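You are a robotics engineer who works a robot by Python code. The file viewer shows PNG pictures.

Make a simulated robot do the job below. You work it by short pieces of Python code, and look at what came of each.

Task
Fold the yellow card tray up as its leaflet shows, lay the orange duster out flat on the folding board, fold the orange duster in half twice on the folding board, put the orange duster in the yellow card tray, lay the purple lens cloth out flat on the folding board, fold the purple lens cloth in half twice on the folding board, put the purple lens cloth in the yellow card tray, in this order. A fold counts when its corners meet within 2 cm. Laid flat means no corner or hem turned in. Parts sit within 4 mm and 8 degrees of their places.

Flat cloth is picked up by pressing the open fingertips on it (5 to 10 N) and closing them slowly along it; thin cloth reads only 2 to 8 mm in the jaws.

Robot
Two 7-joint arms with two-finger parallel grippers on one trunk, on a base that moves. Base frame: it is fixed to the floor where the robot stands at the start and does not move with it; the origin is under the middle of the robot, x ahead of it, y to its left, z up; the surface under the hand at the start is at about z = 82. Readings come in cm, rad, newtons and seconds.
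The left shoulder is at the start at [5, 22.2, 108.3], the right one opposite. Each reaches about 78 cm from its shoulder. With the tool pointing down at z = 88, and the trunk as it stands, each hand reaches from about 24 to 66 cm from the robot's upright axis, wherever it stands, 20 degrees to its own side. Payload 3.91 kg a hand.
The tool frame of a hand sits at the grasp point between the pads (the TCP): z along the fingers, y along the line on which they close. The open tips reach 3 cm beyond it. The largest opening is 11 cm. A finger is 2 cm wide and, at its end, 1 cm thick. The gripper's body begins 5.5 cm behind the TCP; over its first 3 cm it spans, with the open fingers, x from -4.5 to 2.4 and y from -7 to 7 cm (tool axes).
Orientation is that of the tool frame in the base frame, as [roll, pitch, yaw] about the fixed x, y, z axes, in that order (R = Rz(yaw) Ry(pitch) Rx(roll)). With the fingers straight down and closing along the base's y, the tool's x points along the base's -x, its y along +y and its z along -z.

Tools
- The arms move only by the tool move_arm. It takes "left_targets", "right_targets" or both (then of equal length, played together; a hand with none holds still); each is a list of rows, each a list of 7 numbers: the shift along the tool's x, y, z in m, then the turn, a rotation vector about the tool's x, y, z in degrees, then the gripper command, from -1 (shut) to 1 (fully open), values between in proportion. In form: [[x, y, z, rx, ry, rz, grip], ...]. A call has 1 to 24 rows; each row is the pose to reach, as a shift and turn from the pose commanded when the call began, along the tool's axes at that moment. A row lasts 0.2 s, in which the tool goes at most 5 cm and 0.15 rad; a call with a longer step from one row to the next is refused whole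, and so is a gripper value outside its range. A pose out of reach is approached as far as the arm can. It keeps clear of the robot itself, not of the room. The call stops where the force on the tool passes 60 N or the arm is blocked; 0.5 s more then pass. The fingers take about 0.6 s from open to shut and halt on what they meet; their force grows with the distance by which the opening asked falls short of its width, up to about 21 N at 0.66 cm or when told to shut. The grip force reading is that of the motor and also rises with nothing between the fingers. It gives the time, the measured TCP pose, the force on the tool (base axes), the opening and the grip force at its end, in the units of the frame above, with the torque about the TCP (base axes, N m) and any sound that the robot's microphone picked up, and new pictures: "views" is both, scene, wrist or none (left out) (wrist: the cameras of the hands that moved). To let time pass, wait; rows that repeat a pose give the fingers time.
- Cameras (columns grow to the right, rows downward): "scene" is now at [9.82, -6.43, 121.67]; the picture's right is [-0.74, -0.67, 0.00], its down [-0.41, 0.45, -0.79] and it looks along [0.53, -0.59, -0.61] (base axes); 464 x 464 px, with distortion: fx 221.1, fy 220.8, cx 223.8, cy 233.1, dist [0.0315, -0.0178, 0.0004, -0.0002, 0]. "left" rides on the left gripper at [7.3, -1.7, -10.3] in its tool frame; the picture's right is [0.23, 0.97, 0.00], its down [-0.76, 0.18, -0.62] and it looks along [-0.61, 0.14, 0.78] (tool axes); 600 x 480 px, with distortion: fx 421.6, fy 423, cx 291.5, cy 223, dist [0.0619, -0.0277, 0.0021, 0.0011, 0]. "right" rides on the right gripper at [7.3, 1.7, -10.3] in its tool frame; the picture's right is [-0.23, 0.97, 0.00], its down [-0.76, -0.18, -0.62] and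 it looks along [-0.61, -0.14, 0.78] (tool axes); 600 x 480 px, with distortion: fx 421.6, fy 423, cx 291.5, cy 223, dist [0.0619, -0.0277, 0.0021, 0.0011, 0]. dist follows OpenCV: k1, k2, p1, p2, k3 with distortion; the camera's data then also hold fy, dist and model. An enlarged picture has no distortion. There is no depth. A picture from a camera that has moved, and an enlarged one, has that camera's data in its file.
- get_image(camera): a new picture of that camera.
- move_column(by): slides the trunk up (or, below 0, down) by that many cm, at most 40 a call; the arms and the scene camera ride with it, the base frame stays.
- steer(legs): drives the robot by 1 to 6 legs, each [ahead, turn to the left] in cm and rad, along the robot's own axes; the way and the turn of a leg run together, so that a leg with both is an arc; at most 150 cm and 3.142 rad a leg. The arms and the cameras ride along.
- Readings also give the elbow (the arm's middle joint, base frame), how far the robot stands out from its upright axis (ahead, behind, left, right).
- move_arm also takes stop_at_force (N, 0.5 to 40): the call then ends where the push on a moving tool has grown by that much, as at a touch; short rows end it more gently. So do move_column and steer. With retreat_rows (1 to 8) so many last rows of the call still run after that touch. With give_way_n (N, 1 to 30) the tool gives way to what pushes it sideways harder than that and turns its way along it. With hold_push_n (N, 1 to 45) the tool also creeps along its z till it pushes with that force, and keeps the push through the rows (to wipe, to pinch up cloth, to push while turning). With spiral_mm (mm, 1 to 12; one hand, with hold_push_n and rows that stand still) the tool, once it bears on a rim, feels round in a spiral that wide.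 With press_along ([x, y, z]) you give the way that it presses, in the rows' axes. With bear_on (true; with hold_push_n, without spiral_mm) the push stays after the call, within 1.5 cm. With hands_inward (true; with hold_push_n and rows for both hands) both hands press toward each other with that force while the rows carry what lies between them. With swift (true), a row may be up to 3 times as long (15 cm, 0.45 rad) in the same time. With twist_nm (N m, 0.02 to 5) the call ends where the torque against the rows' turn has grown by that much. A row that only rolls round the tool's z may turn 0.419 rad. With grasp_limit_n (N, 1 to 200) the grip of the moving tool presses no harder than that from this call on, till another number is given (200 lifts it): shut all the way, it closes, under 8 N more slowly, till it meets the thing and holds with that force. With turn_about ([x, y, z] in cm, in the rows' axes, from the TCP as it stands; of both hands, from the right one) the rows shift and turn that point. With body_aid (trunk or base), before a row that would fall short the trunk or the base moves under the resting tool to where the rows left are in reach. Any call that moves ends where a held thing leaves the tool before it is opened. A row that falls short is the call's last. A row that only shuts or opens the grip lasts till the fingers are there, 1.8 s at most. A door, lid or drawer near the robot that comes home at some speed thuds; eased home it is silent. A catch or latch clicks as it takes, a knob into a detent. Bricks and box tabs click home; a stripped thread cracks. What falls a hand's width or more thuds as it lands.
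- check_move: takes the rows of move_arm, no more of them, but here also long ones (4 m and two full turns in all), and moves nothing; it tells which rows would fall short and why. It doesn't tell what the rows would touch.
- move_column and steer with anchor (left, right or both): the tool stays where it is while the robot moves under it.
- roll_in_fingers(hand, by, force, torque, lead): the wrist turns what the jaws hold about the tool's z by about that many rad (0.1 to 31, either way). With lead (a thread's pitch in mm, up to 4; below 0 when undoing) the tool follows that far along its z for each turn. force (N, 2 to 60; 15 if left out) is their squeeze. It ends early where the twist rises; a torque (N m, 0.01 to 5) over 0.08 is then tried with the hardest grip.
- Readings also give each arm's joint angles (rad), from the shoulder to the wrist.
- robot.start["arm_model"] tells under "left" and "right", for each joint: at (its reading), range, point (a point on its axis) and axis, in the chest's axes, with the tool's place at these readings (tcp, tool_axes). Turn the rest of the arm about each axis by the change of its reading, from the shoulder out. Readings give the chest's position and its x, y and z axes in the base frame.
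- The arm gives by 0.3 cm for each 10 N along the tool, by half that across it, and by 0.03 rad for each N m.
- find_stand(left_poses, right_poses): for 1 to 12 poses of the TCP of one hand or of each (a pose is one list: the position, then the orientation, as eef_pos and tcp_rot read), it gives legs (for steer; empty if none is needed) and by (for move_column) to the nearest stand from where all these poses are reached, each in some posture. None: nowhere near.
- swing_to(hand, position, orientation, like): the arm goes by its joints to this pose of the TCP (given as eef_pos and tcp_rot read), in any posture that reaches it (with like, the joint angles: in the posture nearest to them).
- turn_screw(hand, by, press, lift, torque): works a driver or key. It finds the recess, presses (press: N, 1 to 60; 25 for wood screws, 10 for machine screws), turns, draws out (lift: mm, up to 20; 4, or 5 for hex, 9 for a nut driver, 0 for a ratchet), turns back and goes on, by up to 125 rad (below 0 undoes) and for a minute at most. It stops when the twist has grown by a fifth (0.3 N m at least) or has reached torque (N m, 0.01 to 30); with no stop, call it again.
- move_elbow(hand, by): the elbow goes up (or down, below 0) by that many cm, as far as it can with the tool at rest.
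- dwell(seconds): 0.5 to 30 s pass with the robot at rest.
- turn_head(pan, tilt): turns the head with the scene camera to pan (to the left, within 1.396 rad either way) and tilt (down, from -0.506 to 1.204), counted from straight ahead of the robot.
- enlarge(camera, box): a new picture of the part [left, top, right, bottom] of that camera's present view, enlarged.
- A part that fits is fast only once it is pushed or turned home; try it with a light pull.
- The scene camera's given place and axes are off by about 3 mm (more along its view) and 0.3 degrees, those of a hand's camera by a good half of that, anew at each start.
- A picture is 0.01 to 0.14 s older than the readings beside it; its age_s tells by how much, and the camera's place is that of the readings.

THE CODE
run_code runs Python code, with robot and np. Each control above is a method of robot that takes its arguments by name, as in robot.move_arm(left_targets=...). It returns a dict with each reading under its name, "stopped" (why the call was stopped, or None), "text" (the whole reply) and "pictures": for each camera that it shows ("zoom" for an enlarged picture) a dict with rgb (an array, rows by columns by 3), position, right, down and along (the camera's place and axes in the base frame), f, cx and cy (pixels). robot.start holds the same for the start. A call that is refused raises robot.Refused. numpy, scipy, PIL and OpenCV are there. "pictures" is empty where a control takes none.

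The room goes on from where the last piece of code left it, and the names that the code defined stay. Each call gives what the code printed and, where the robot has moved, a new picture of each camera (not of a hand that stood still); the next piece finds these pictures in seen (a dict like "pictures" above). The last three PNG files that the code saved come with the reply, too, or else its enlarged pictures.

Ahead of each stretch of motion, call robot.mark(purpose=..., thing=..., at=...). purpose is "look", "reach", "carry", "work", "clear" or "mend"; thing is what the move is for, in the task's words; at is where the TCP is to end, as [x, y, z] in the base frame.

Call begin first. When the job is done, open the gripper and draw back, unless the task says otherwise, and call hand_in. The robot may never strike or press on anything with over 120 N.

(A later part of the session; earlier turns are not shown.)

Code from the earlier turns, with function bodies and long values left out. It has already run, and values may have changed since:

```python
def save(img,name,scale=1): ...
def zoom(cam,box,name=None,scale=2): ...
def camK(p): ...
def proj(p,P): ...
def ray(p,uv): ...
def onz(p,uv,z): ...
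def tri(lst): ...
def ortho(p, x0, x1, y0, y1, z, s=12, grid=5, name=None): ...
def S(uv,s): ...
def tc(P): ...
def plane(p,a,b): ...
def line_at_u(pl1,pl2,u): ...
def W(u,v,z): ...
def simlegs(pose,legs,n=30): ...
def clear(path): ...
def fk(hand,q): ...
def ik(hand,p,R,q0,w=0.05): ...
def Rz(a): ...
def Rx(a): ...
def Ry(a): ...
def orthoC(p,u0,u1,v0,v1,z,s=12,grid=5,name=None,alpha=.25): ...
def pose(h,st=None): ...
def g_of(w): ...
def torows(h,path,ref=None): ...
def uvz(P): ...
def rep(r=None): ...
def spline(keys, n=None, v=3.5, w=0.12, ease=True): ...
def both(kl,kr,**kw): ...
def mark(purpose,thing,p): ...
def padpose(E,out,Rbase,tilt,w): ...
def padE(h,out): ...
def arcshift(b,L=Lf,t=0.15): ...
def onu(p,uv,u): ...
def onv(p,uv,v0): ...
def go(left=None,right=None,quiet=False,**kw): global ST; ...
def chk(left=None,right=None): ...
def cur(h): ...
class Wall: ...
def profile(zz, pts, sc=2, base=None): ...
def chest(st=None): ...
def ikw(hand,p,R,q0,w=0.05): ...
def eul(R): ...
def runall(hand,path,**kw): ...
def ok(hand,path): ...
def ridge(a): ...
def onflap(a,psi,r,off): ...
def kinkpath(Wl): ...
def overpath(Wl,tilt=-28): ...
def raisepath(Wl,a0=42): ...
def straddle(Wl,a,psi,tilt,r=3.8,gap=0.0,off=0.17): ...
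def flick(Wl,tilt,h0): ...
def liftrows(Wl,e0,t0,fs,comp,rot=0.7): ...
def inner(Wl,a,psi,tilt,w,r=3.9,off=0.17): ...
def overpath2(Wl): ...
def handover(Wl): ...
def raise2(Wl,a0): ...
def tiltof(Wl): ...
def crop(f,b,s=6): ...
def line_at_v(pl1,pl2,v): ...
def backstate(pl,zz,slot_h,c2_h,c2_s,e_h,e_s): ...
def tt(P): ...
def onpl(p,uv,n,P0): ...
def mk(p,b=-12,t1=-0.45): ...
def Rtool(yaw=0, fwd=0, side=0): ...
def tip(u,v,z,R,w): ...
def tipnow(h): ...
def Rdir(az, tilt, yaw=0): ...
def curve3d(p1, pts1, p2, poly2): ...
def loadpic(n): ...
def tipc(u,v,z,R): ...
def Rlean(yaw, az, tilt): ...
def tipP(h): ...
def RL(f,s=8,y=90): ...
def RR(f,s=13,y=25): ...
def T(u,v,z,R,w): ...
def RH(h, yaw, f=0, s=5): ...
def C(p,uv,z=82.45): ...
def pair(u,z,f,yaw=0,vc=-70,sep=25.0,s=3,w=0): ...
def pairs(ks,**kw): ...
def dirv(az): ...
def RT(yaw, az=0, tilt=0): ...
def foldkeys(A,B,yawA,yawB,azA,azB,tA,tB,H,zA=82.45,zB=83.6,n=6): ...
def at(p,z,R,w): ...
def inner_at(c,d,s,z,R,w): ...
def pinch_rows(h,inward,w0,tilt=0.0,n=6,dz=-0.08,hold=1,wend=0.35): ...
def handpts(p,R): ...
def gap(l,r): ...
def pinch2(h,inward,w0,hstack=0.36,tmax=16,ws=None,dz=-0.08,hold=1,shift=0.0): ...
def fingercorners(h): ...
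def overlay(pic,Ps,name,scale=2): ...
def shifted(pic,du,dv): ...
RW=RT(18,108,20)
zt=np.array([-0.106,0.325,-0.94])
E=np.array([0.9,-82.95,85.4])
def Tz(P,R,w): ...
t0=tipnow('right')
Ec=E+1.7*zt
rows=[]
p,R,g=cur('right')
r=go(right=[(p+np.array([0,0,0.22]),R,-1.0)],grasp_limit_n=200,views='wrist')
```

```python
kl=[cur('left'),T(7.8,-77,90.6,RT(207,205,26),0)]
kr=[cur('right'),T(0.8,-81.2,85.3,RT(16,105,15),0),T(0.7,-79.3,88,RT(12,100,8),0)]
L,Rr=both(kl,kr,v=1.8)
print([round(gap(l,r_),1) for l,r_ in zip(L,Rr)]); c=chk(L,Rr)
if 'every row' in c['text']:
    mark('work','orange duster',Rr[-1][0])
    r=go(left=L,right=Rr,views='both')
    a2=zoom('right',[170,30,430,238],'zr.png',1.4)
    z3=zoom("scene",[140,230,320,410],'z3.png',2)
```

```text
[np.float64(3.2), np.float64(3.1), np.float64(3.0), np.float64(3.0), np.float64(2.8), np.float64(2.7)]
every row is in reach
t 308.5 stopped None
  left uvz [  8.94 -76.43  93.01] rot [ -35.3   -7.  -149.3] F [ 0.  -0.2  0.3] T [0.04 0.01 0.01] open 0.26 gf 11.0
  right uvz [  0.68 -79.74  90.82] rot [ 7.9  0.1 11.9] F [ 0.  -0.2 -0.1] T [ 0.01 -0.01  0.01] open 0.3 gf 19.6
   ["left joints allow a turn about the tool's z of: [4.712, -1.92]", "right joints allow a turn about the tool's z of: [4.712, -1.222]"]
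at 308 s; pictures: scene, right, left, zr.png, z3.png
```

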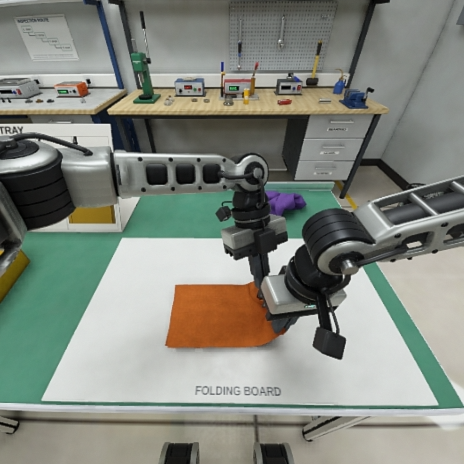

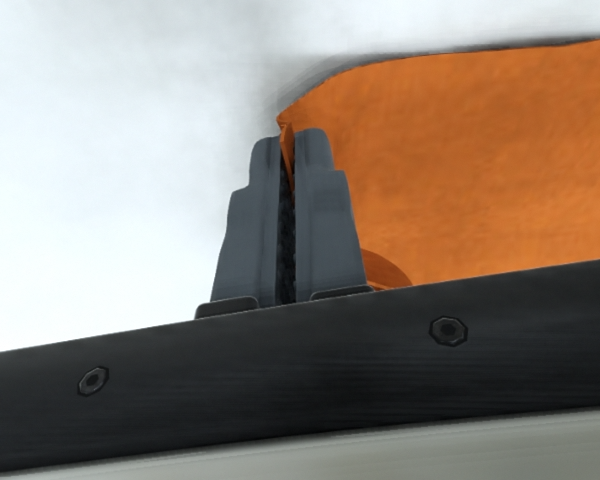

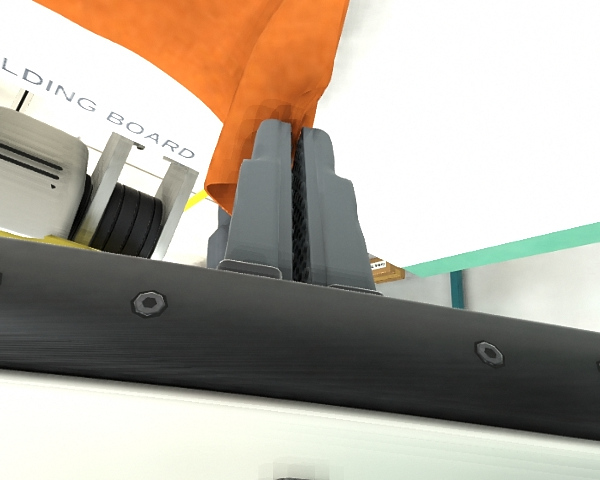

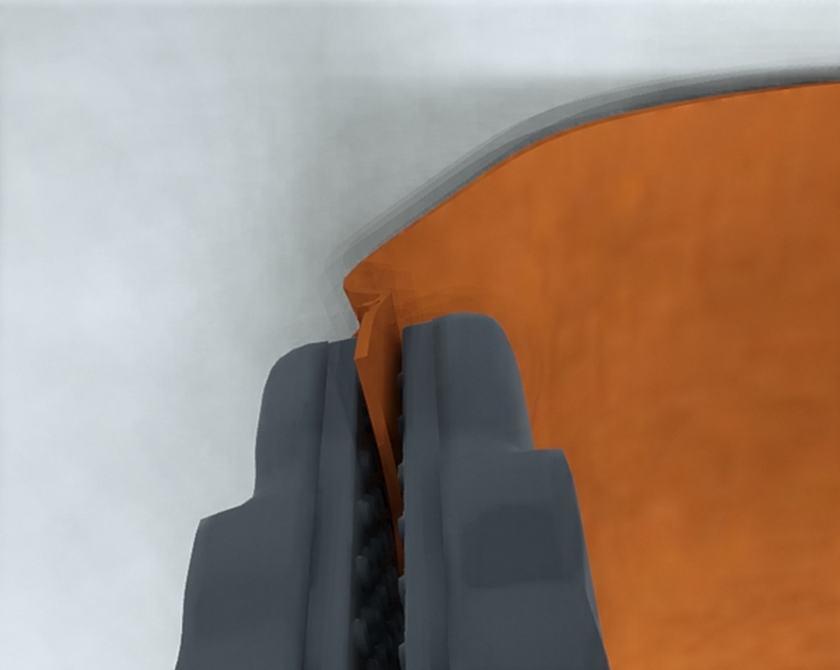

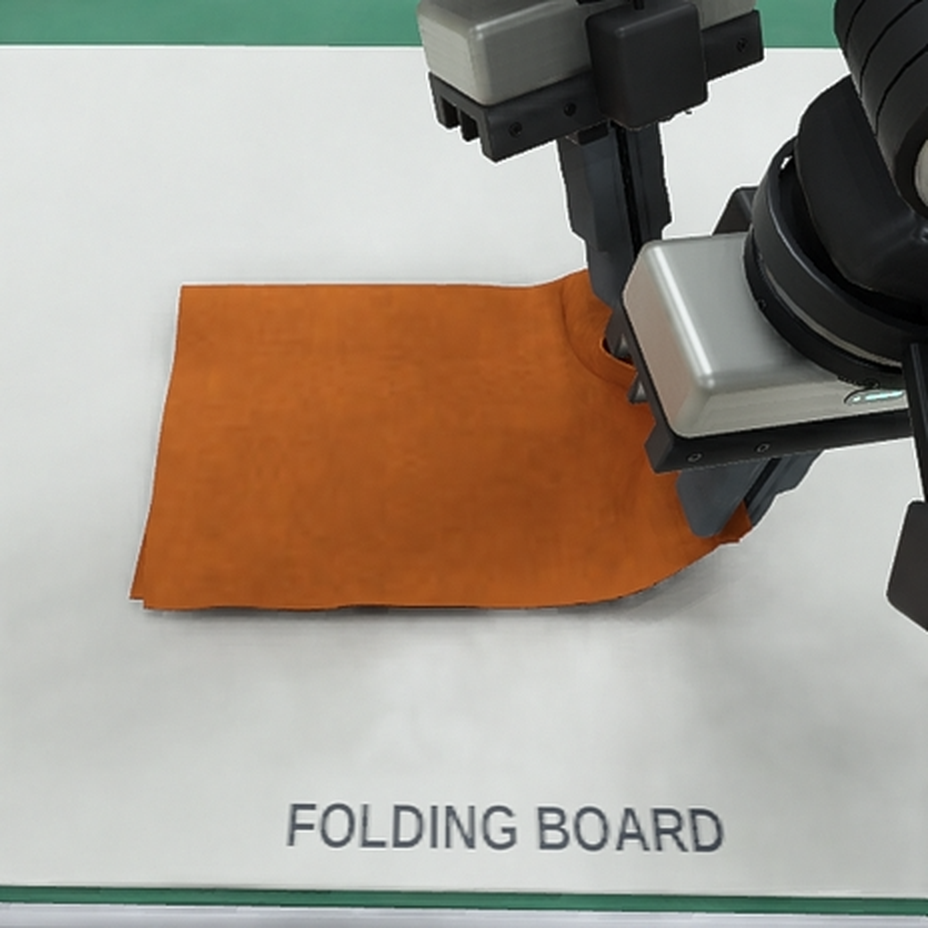

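```python
zs=shifted(z3,0,0.35)
nb=C(zs,(131/2,598/2));nt=C(zs,(144/2,608/2),83.2);ff=C(zs,(182/2,287/2),84.2);print(nb,nt,ff)
kr=[cur('right'),T(0.5,-74.5,91,RT(2,0,0),0),T(0.3,-68.5,91.5,RT(-10,262,10),0),T(0.2,-63.2,88.8,RT(-22,260,18),0),T(0.2,-61.2,86.6,RT(-28,258,22),0)]
kl=[cur('left'),T(9.8,-73.8,91.6,RT(190,203,26),0),T(10.4,-68.5,91.9,RT(172,207,28),0),T(10.5,-63.3,89.4,RT(155,212,30),0),T(10.5,-61.3,87.4,RT(146,215,31),0)]
L,Rr=both(kl,kr,v=2.4)
print([float(round(gap(l,r_),1)) for l,r_ in zip(L,Rr)]); c=chk(L,Rr)
if 'every row' in c['text']:
    r=go(left=L,right=Rr,views='both')
    z3=zoom("scene",[130,240,290,400],'z3.png',2)
```

```text
[ -0.4  -58.16  82.45] [ -1.03 -58.89  83.2 ] [ 12.23 -58.33  84.2 ]
[3.0, 3.4, 3.8, 4.2, 4.5, 4.7, 4.7, 4.7, 4.5, 4.3, 4.0, 3.7, 3.5]
every row is in reach
t 311.5 stopped None
  left uvz [ 11.67 -60.29  89.7 ] rot [ 26.   32.2 141.7] F [-2.5 -0.1  0.9] T [-0.01  0.11  0.02] open 0.28 gf 11.0
  right uvz [  0.57 -59.97  89.31] rot [-22.2  -1.1 -27.9] F [ 3.2  0.7 -1.1] T [0.02 0.   0.06] open 0.27 gf 19.7
   ["left joints allow a turn about the tool's z of: [3.316, -3.142]", "right joints allow a turn about the tool's z of: [4.014, -1.92]"]
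at 311 s; pictures: scene, right, left, z3.png
```

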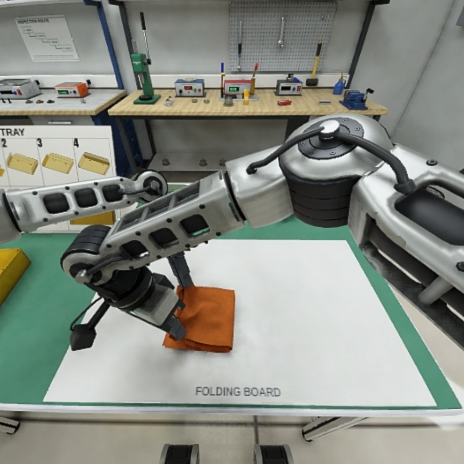

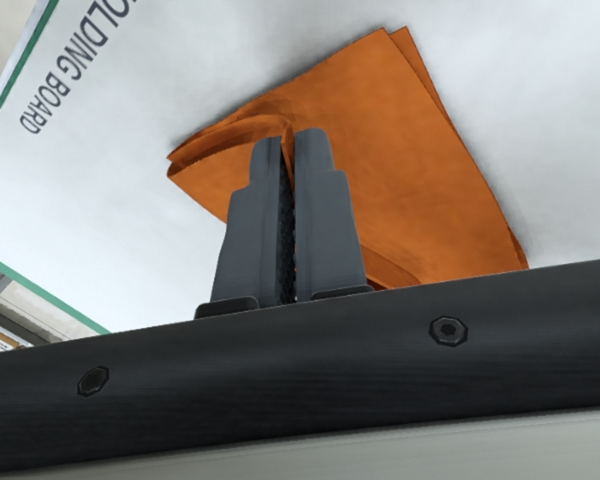

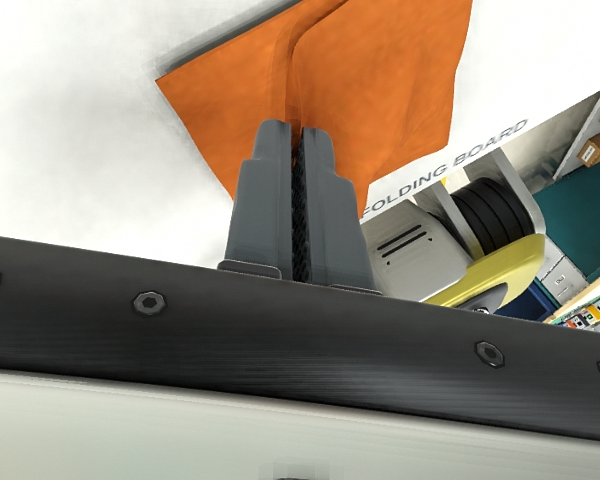

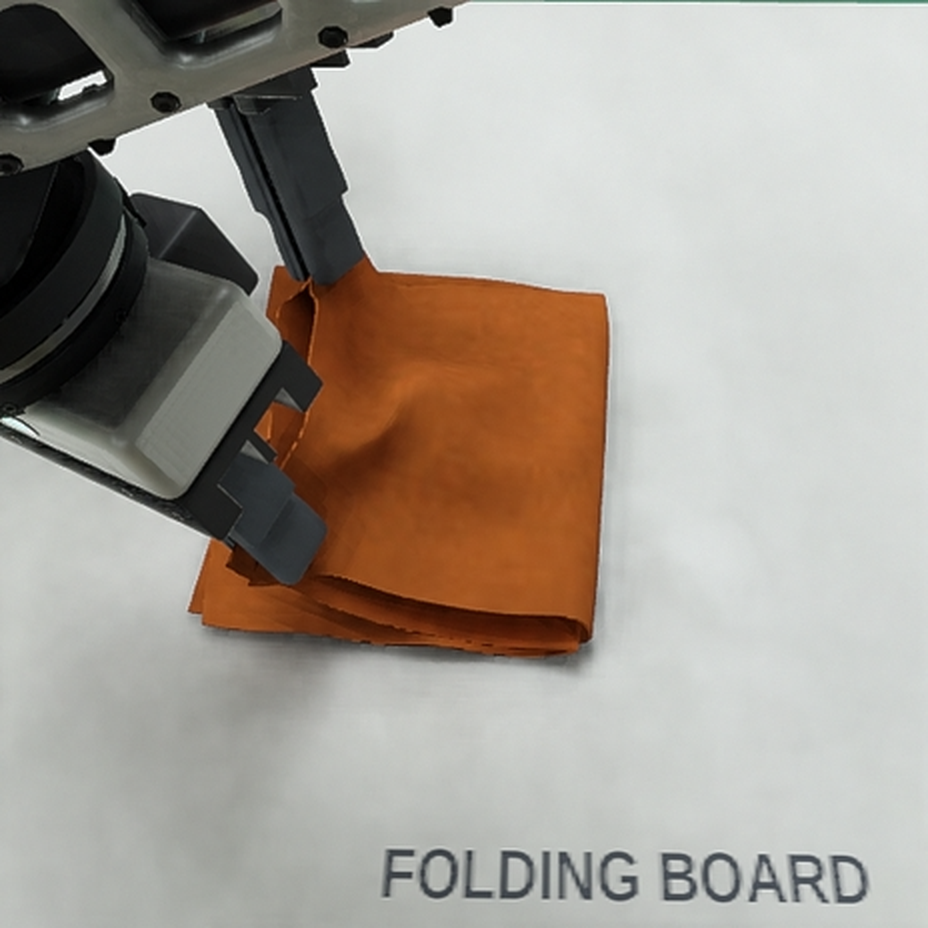

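```python
pr=seen['right'];pl=seen['left'];zs=shifted(z3,0,0.35)
print('bottom',C(pr,(165,157)),C(zs,(188/2,612/2)))
P,e=tri([(pr,(166,175)),(zs,(201/2,625/2))]);print('2nd',uvz(P),e)
P,e=tri([(pl,(156,80)),(zs,(275/2,267/2))]);print('fold end',uvz(P),e)
print('spine near',C(pr,(385,28),84.3),C(pr,(407,27),83.5),'far',C(zs,(605/2,296/2),84.5))
print(tipnow('left'),tipnow('right'))
a2=zoom('right',[150,70,340,222],'zr.png',1.4)
zz=zoom("scene",[155,315,205,365],'z30.png',1.8)
```

```text
bottom [ -1.47 -71.95  82.45] [ -0.16 -57.43  82.45]
2nd [ -3.3  -60.18  91.36] [np.float64(0.441013990722099), np.float64(0.44101399072210123)]
fold end [ 12.85 -58.49  83.57] [np.float64(0.07924767594416857), np.float64(0.07924767594418944)]
spine near [ -0.92 -56.84  84.3 ] [ -0.33 -56.58  83.5 ] far [ 10.91 -71.96  84.5 ]
[ 10.38 -61.16  87.13] [  0.35 -61.07  86.53]
at 311 s; pictures: zr.png, z30.png
```

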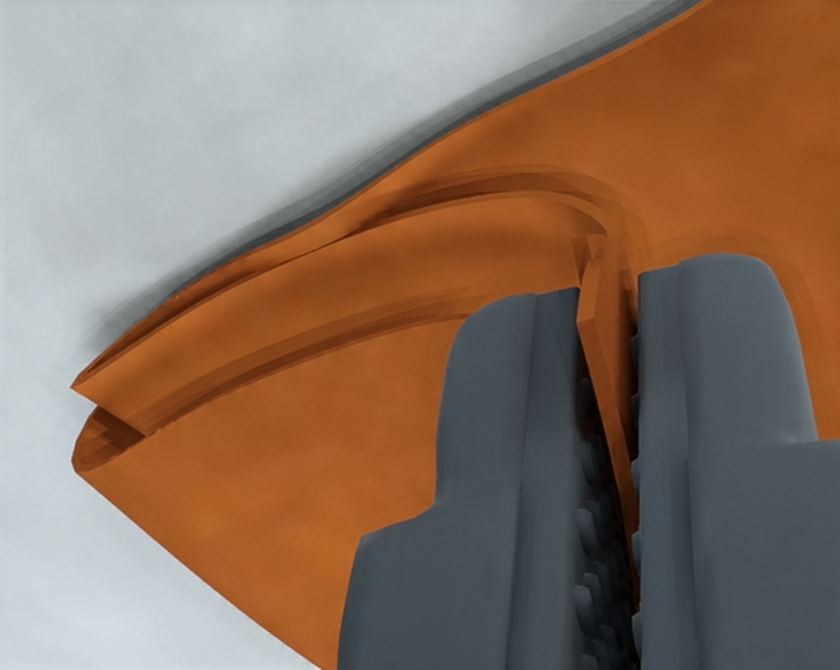

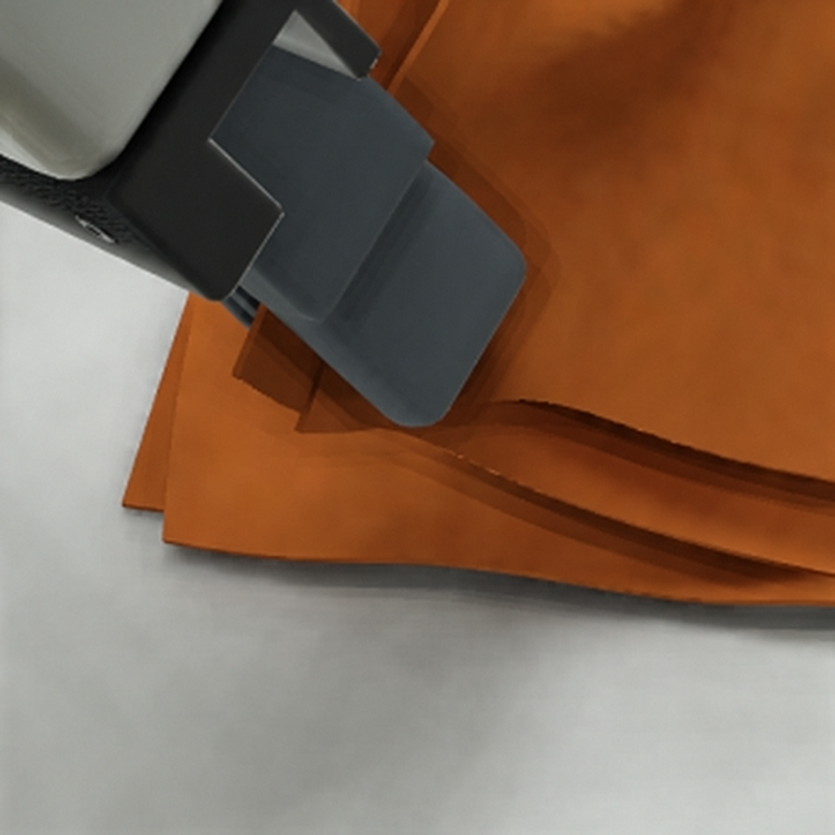

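```python
z4=shifted(zz,0,0.35)
P,e=tri([(pr,(407,27)),(z4,(122/1.8,506/1.8))]);print('1st',uvz(P),e,C(pr,(407,27)))
P,e=tri([(pr,(385,28)),(z4,(163/1.8,542/1.8))]);print('2nd',uvz(P),e)
P,e=tri([(a2,(579/1.4,320/1.4)),(z4,(233/1.8,376/1.8))]);print('held A',uvz(P),e); p,R=pose('right')[:2]; print(R.T@(P-p))
P,e=tri([(a2,(572/1.4,238/1.4)),(z4,(297/1.8,431/1.8))]);print('held B',uvz(P),e); print(R.T@(P-p))
```

```text
1st [  0.16 -57.22  81.7 ] [np.float64(0.03608803995322386), np.float64(0.03608803995324403)] [-2.000e-02 -5.696e+01  8.245e+01]
2nd [ -0.3  -57.83  81.84] [np.float64(0.03506407688194129), np.float64(0.03506407688192553)]
held A [ -0.86 -59.8   88.05] [np.float64(0.03691706371639802), np.float64(0.03691706371639935)]
[ 1.47776298 -0.07330216  1.21004799]
held B [ -0.99 -60.33  86.9 ] [np.float64(0.02321409180423407), np.float64(0.023214091804252757)]
[ 1.48560252 -0.14306528  2.48373847]
at 311 s; pictures: none, as the robot has not moved
```

```python
RRe=RT(-29,256,26);RLe=RT(143,216,32)
kr=[cur('right'),T(0.35,-60.0,85.2,RT(-29,257,24),0),T(0.35,-59.35,84.0,RRe,0)]
kl=[cur('left'),T(10.25,-60.5,86.1,RT(144,216,31),0),T(10.2,-60.1,85.0,RLe,0)]
L,Rr=both(kl,kr,v=1.2)
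print([float(round(gap(l,r_),1)) for l,r_ in zip(L,Rr)]); c=chk(L,Rr)
if 'every row' in c['text']:
    r=go(left=L,right=Rr,views='both')
    z3=zoom("scene",[140,260,260,380],'z3.png',2)
```

```text
[3.3, 3.2, 3.1, 3.2, 3.3]
every row is in reach
t 312.9 stopped None
  left uvz [ 11.35 -59.21  87.23] rot [ 24.7  33.7 138.4] F [-1.1  0.7 -0.2] T [0.   0.   0.01] open 0.26 gf 10.8
  right uvz [  0.86 -58.15  86.55] rot [-26.   -0.3 -28.6] F [0.3 0.1 0.5] T [ 0.04 -0.01  0.05] open 0.27 gf 19.3
   ["left joints allow a turn about the tool's z of: [3.142, -3.316]", "right joints allow a turn about the tool's z of: [4.014, -1.92]"]
at 313 s; pictures: scene, right, left, z3.png
```

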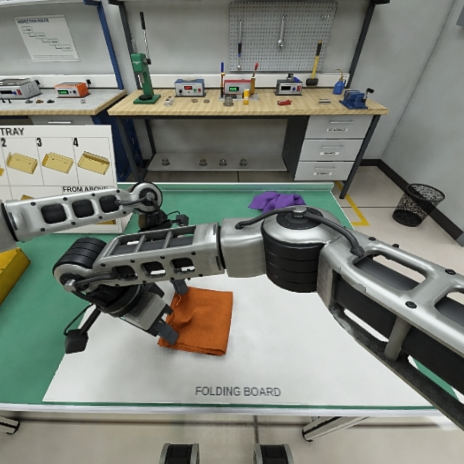

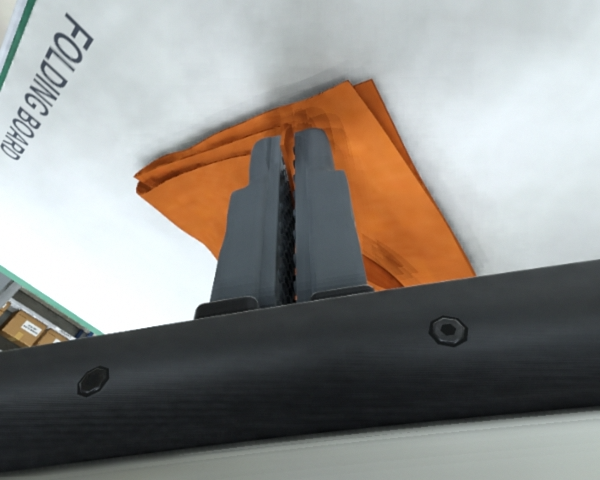

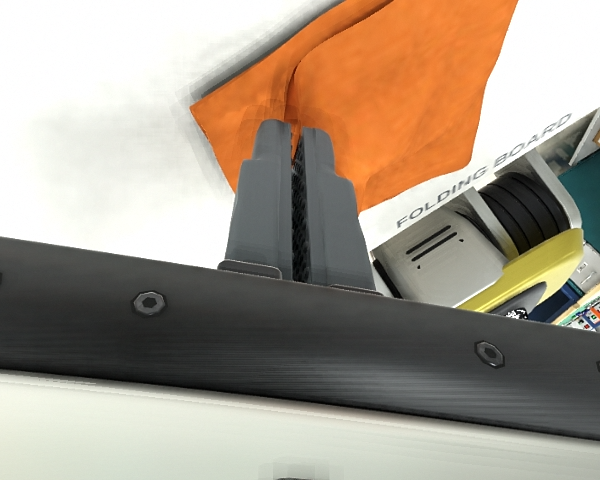

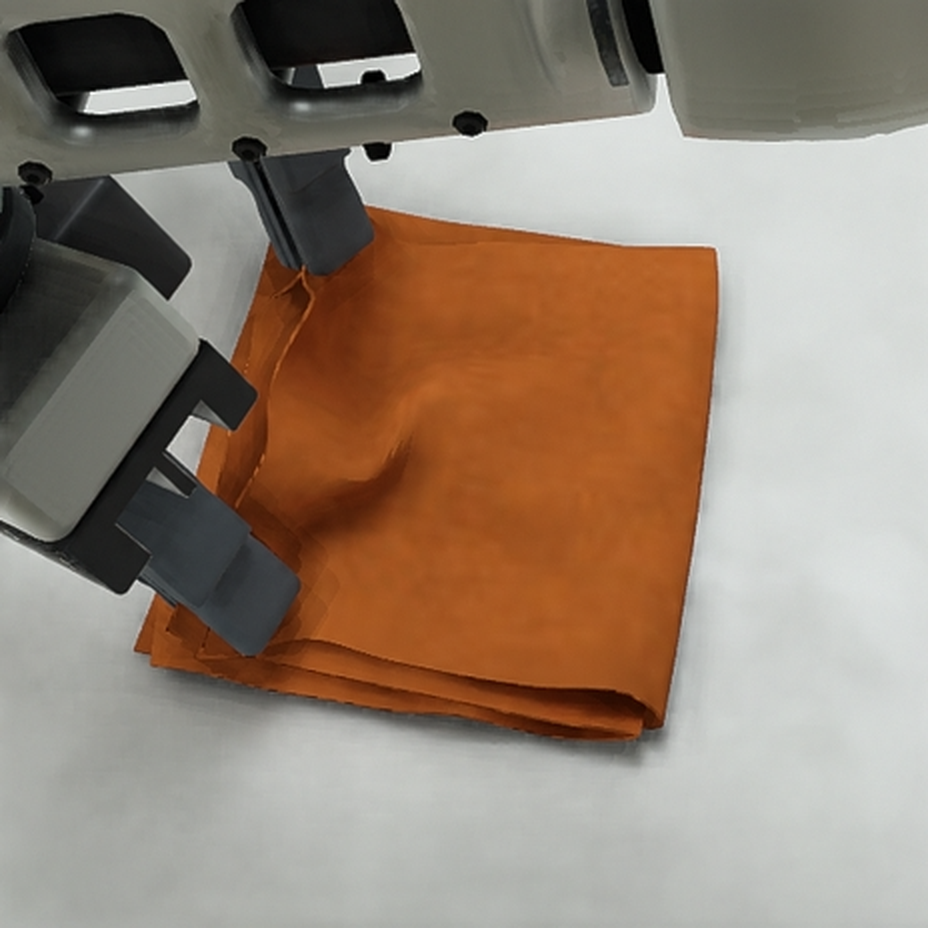

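```python
pr=seen['right'];pl=seen['left'];zs=shifted(z3,0,0.45)
print('1st',C(pr,(372,80)),C(zs,(134/2,651/2)))
print('2nd',C(pr,(347,80),82.9),C(zs,(151/2,665/2),82.9))
print('fold end',C(pl,(189,107),83.6))
print('spine near',C(pr,(135,176),83.5),C(pr,(137,192),84.3),'far',C(zs,(716/2,249/2),84.3))
print(tipnow('left'),tipnow('right'))
a2=zoom('right',[220,50,400,194],'zr.png',1.4)
```

```text
1st [  0.19 -55.95  82.45] [-1.000e-02 -5.632e+01  8.245e+01]
2nd [ -0.37 -56.37  82.9 ] [ -0.52 -56.95  82.9 ]
fold end [ 13.26 -57.98  83.6 ]
spine near [ -2.14 -68.82  83.5 ] [ -1.62 -68.44  84.3 ] far [ 10.57 -71.46  84.3 ]
[ 10.05 -60.13  84.68] [  0.54 -59.41  83.85]
at 313 s; pictures: zr.png
```

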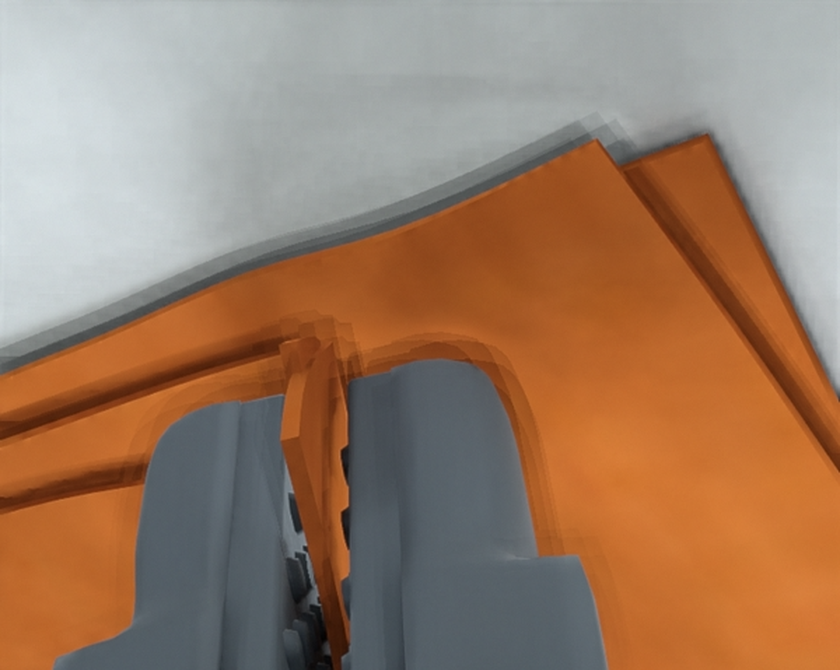

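```python
RLp=RT(140,226,27)
L=spline([cur('left'),T(10.3,-59.6,83.9,RLp,0),T(10.3,-59.6,83.0,RLp,0)],v=0.6,w=0.06)
print([float(round(gap(l,cur('right')),1)) for l in L]); c=chk(L,None)
mark('work','orange duster',L[-1][0])
r=go(left=L,stop_at_force=5,views='wrist'); print(tipnow('left'))
r2=robot.get_image(camera='right'); pr=r2['pictures']['right']; save(pr['rgb'],'r.png')
```

```text
[2.9, 2.4, 2.0, 1.7, 1.7, 1.6]
every row is in reach
t 314.8 stopped stopped in row 6 (left hand): the force on the tool changed by as much as was asked; the commanded pose now lies on the row's line, as far along as the tool got
  left uvz [ 11.11 -58.63  85.89] rot [ 14.9  32.4 136.8] F [-2.  -0.1  3.1] T [-0.03  0.15  0.02] open 0.26 gf 20.8
  right uvz [  0.91 -58.13  86.57] rot [-25.9  -0.2 -28.6] F [ 2.  -0.3 -0.7] T [0.   0.03 0.01] open 0.27 gf 19.7
   ["left joints allow a turn about the tool's z of: [3.142, -2.967]", "stopped in row 6 (left hand): the force on the tool changed by as much as was asked; the commanded pose now lies on the row's line, as far along as the tool got"]
[ 10.13 -59.62  83.23]
at 315 s; pictures: scene, left, r.png
```

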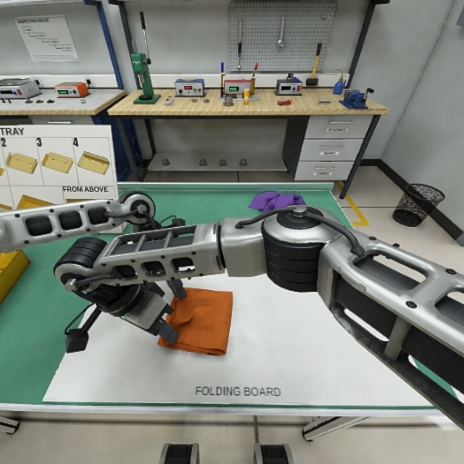

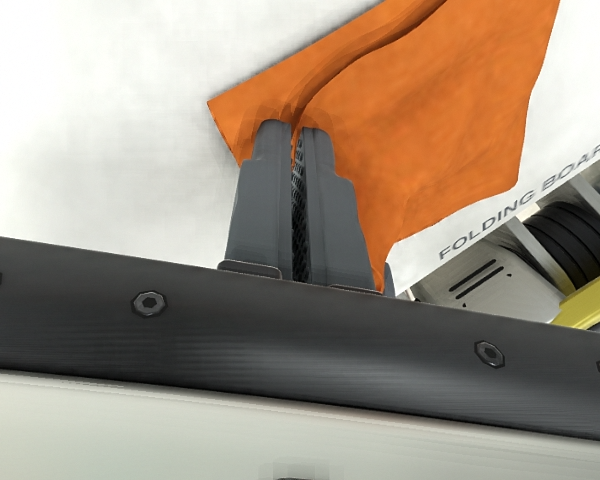

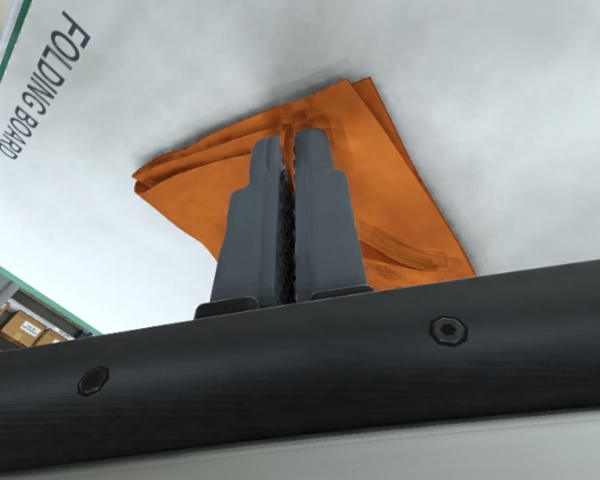

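```python
Rr=spline([cur('right'),T(0.65,-57.85,84.15,RT(-30,265,26),0)],n=3)
print([float(round(gap(cur('left'),r_),1)) for r_ in Rr]); c=chk(None,Rr)
if 'every row' in c['text']:
    r=go(right=Rr,views='wrist'); pr=r['pictures']['right']; print(tipnow('right'))
    z3=zoom("scene",[140,260,260,380],'z3.png',2)
    a2=zoom('right',[220,50,400,194],'zr.png',1.4)
```

```text
[1.9, 2.3, 2.5]
right hand would fall short: row 2, 3 (row 2: joint 2 at its end (1 is at the shoulder); short by 0.7 cm and 0.035 rad; no clear posture reaches the last pose from here; it does with the tool turned by [0.175, 0.175, -0.105] rad about the base axes; with body_aid the robot looks for a place from which the rows are in reach)
at 315 s; pictures: scene
```

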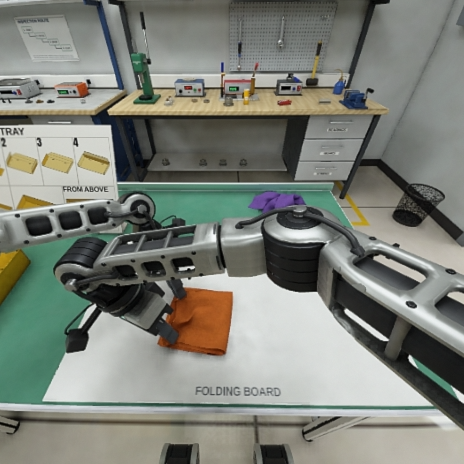

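```python
for Rq in (RT(-30,258,22),RT(-30,260,20),RT(-30,260,17)):
    Rr=spline([cur('right'),T(0.65,-57.85,84.15,Rq,0)],n=3)
    print([float(round(gap(cur('left'),r_),1)) for r_ in Rr]); c=chk(None,Rr)
    if 'every row' in c['text']: break
if 'every row' in c['text']:
    RRe=Rq
    r=go(right=Rr,views='wrist'); pr=r['pictures']['right']; print(tipnow('right'))
    z3=zoom("scene",[140,260,260,380],'z3.png',2)
    a2=zoom('right',[220,50,400,194],'zr.png',1.4)
```

```text
[1.7, 1.9, 1.9]
every row is in reach
t 315.9 stopped None
  left uvz [ 11.16 -58.63  85.87] rot [ 15.2  32.2 136.8] F [-1.9 -0.2  4.4] T [-0.01  0.12  0.04] open 0.26 gf 20.7
  right uvz [  1.1  -56.88  86.87] rot [-21.6  -1.3 -29.6] F [ 1.3 -0.1 -1.2] T [0.03 0.02 0.01] open 0.27 gf 20.0
   ["right joints allow a turn about the tool's z of: [4.014, -1.92]"]
[  0.88 -57.95  84.08]
at 316 s; pictures: scene, right, z3.png, zr.png
```

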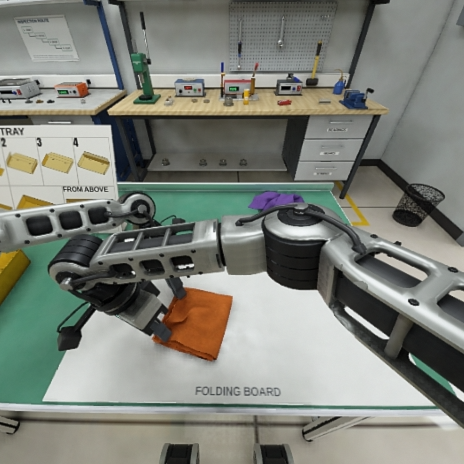

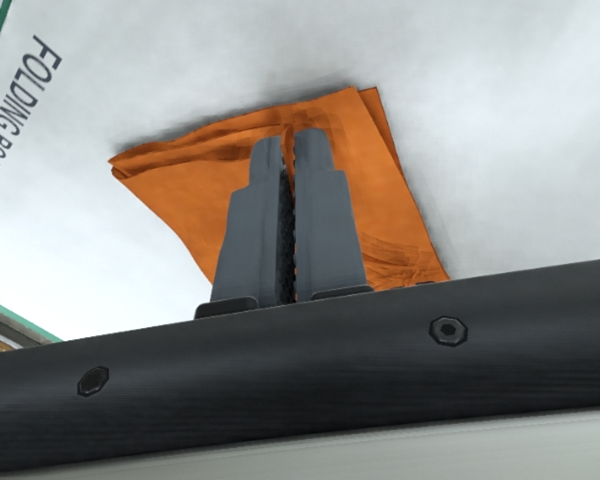

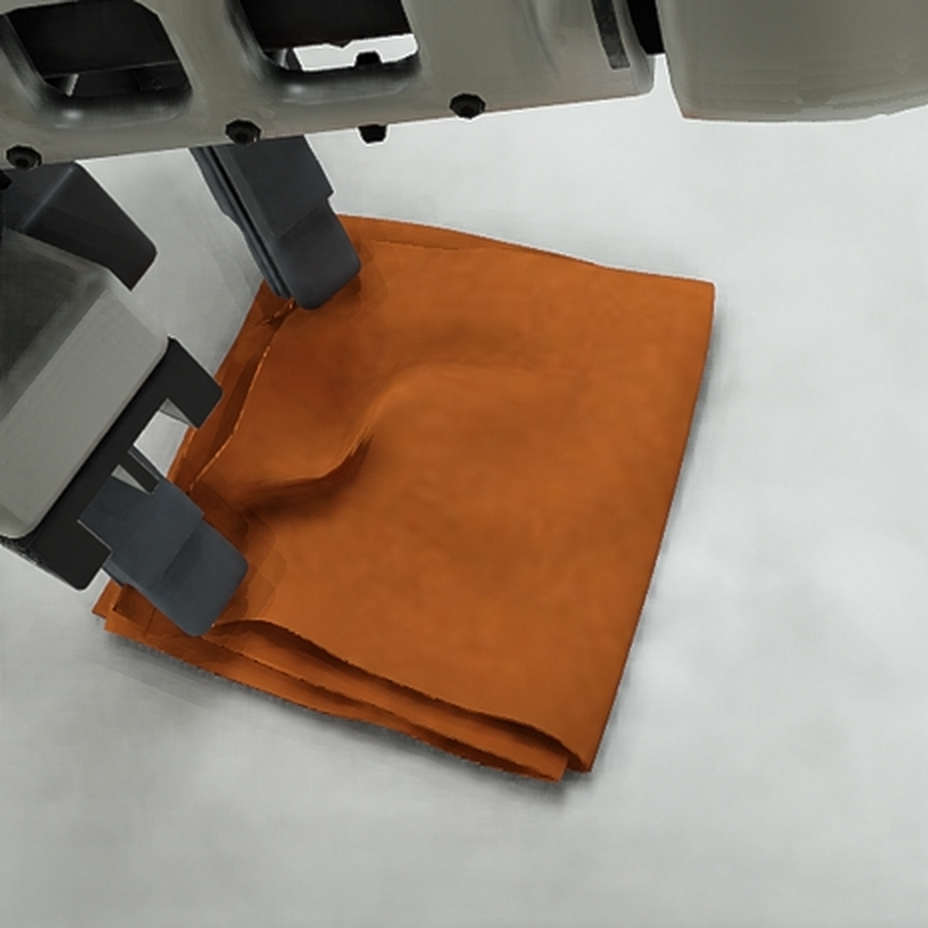

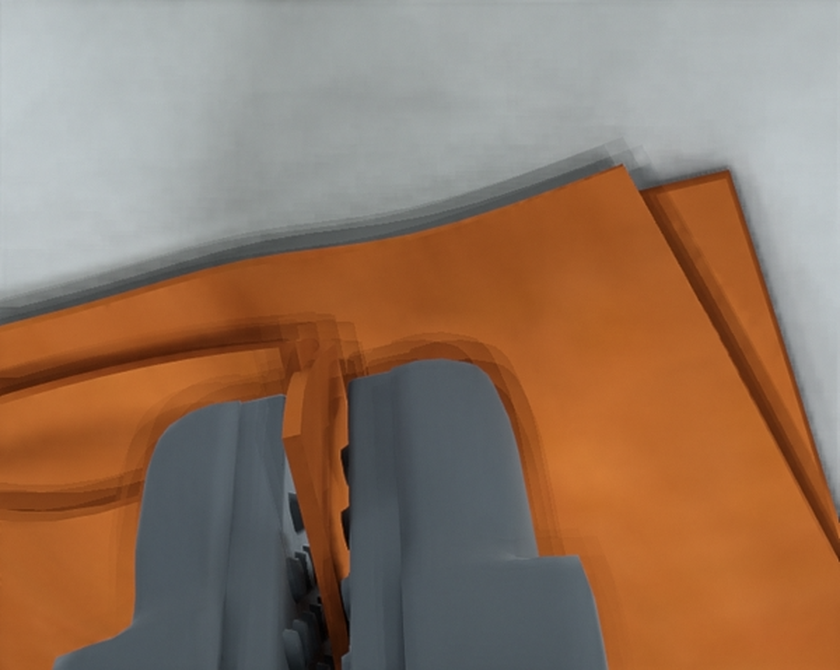

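```python
tl=tipnow('left');tr=tipnow('right')
oN=dirv(62);oF=dirv(48)
kr=[at(tr[:2]+oN*0.1,84.3,RRe,1.6),at(tr[:2]+oN*0.4,84.9,RT(-30,258,19),3.4)]
kl=[at(tl[:2]+oF*0.1,84.2,RLp,1.4),at(tl[:2]+oF*0.5,85.2,RLp,3.4)]
eR=T(-1.5,-62,92,RT(-30,270,2),5); eL=T(13,-54,91,RT(135,226,18),5)
L,Rr=both([kl[-1],at(tl[:2]+oF*1.5,88,RT(138,226,24),4.5),eL],[kr[-1],at(tr[:2]+oN*0.2,88,RT(-30,260,12),4.5),eR])
L=kl+L;Rr=kr+Rr
print([float(round(gap(l,r_),1)) for l,r_ in zip(L,Rr)]); c=chk(L,Rr)
if 'every row' in c['text']:
    mark('clear','orange duster',Rr[-1][0])
    r=go(left=L,right=Rr,views='both')
    z3=zoom("scene",[135,260,255,380],'z3.png',2)
```

```text
[1.7, 1.8, 1.7, 2.1, 2.1, 3.5, 4.7]
every row is in reach
t 318.2 stopped None
  left uvz [ 13.6  -53.37  93.85] rot [  8.3  20.8 133.9] F [ 0.7  0.3 -0.2] T [-0.02  0.01  0.03] open 4.99 gf 0.0
  right uvz [ -1.45 -62.07  94.82] rot [ -1.8  -0.8 -30. ] F [-0.2 -0.1 -0.4] T [ 0.   -0.01  0.02] open 5.04 gf 0.1
   ["left joints allow a turn about the tool's z of: [2.967, -2.967]", "right joints allow a turn about the tool's z of: [3.84, -2.269]"]
at 318 s; pictures: scene, right, left, z3.png
```

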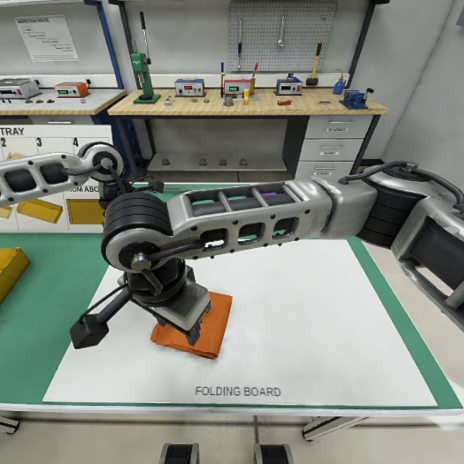

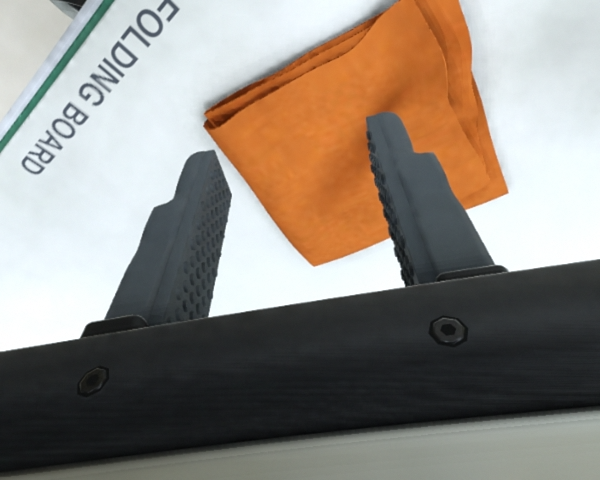

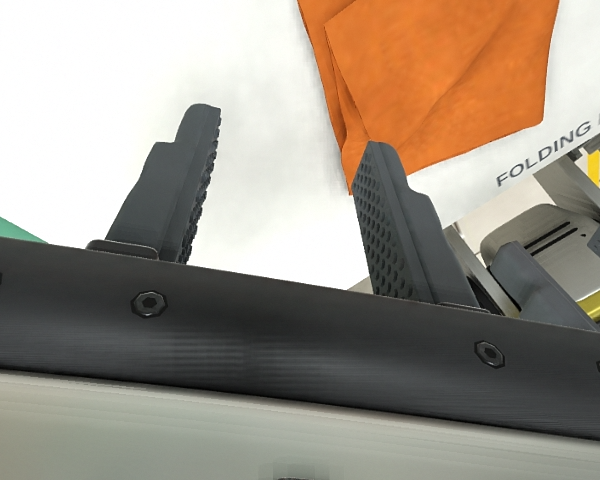

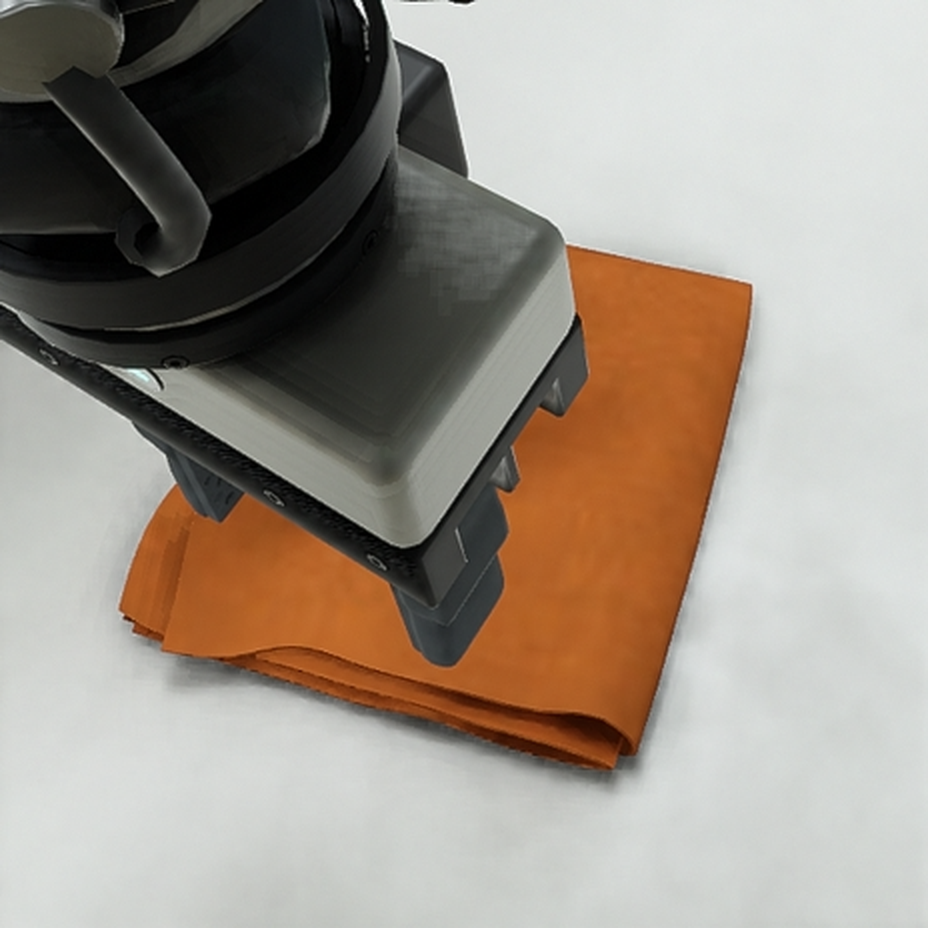

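```python
pl=seen['left'];pr=seen['right']
zz=zoom("scene",[143,322,178,357],'z30.png',1.8)
a1=zoom('left',[300,100,430,204],'zl.png',1.4)
a2=zoom('right',[350,0,520,136],'zr.png',1.4)
```

```text
at 318 s; pictures: z30.png, zl.png, zr.png
```

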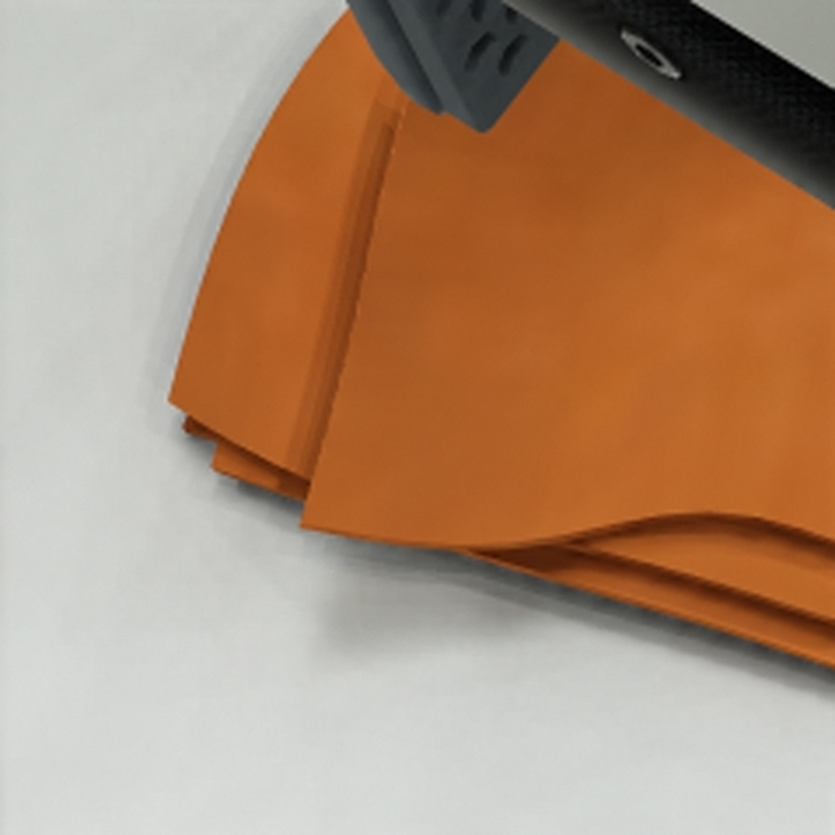

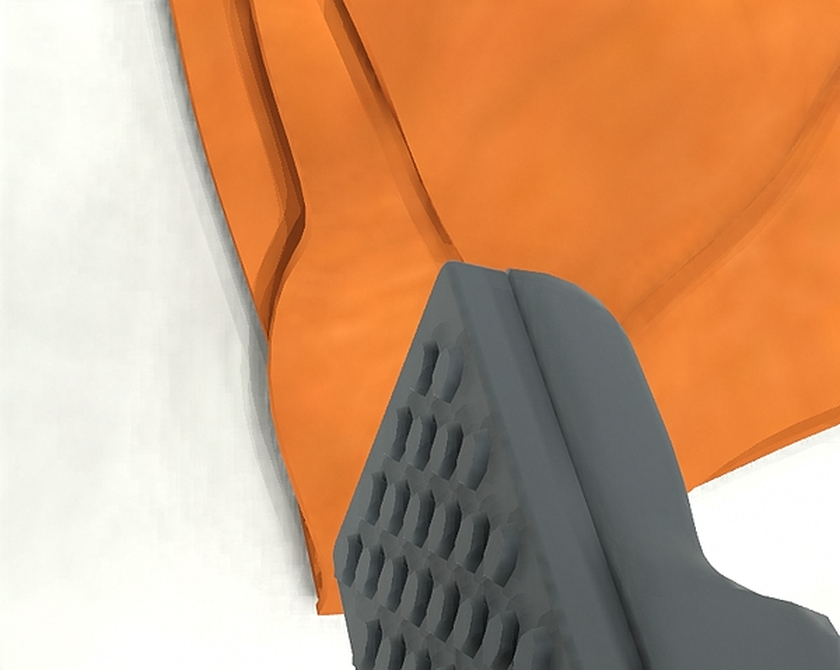

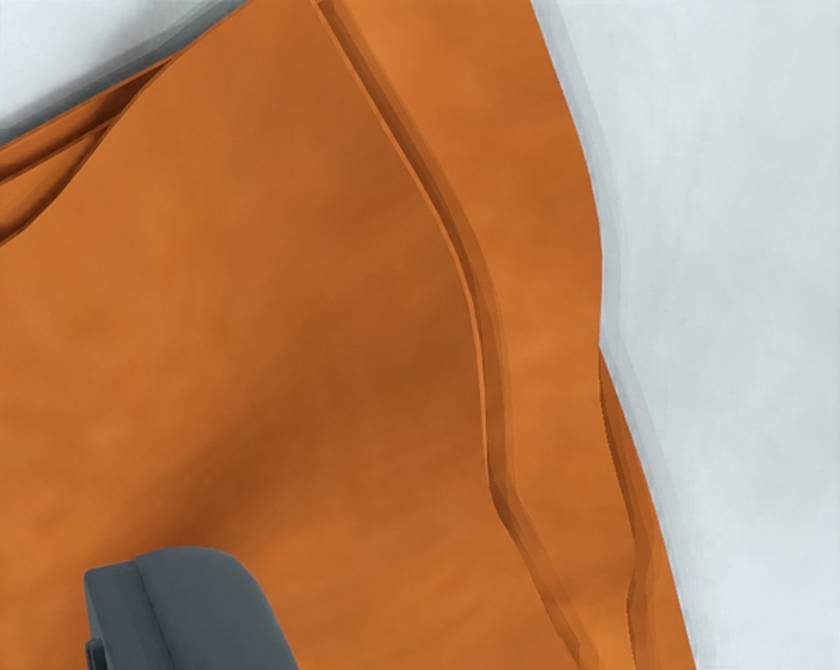

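```python
z4=shifted(zz,0,0.4)
c1=C(z4,(183/1.8,429/1.8),82.4);print('1st',c1)
print('2nd',C(z4,(212/1.8,468/1.8),82.8))
for z in (83,83.5,84): print('3rd',C(z4,(168/1.8,401/1.8),z))
P,e=tri([(a1,(318/1.4,614/1.4)),(z4,(168/1.8,401/1.8))]);print('3rd tri',uvz(P),e)
for z in (83,83.5,84,84.5): 
    c4=C(z4,(301/1.8,526/1.8),z);print('4th',c4,np.linalg.norm(c4-c1))
# the topmost short edge, from right camera and scene / left camera
print(curve3d(a2,[(x/1.4,y/1.4) for x,y in [(312,2),(370,100),(430,195),(468,290),(485,470),(545,600)]],pl,[(325,27),(335,60),(345,90),(360,120),(371,142),(385,175),(392,200)]))
P,e=tri([(pl,(325,27)),(pr,(492,178))]);print('top fold end',uvz(P),e)
print('low fold end',C(pr,(508,193),83.3),'spine far',C(pr,(314,266),84.2),'spine near',C(pr,(204,126),84.2),C(pr,(205,112),83.3))
```

```text
1st [  0.8  -54.91  82.4 ]
2nd [  0.34 -55.35  82.8 ]
3rd [  0.79 -54.92  83.  ]
3rd [  0.6  -55.08  83.5 ]
3rd [  0.4  -55.24  84.  ]
3rd tri [  0.98 -54.67  82.51] [np.float64(0.0843363163241986), np.float64(0.08433631632418179)]
4th [ -0.2  -56.24  83.  ] 1.7688696955966
4th [ -0.38 -56.39  83.5 ] 2.189246445697697
4th [ -0.57 -56.53  84.  ] 2.657310670584077
4th [ -0.76 -56.68  84.5 ] 3.1585597983891307
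[[ -0.16 -56.16  84.1    9.7 ]
 [  0.64 -56.23  84.8    7.9 ]
 [  1.43 -56.28  85.45   6.4 ]
 [  2.13 -56.46  86.     2.6 ]
 [  4.44 -57.24  84.7    0.3 ]
 [  6.92 -57.56  83.45   0.  ]]
top fold end [ 11.96 -58.11  82.92] [np.float64(0.12697473454721225), np.float64(0.12697473454719096)]
low fold end [ 13.3  -57.77  83.3 ] spine far [  9.51 -70.33  84.2 ] spine near [ -2.59 -67.68  84.2 ] [ -2.9  -67.46  83.3 ]
at 318 s; pictures: none, as the robot has not moved
```

```python
zs_=zoom("scene",[195,335,230,370],'z30.png',1.8)
a3=zoom('right',[190,50,310,146],'zr.png',1.4)
a4=zoom('left',[430,40,570,152],'zl.png',1.4)
```

```text
at 318 s; pictures: z30.png, zr.png, zl.png
```

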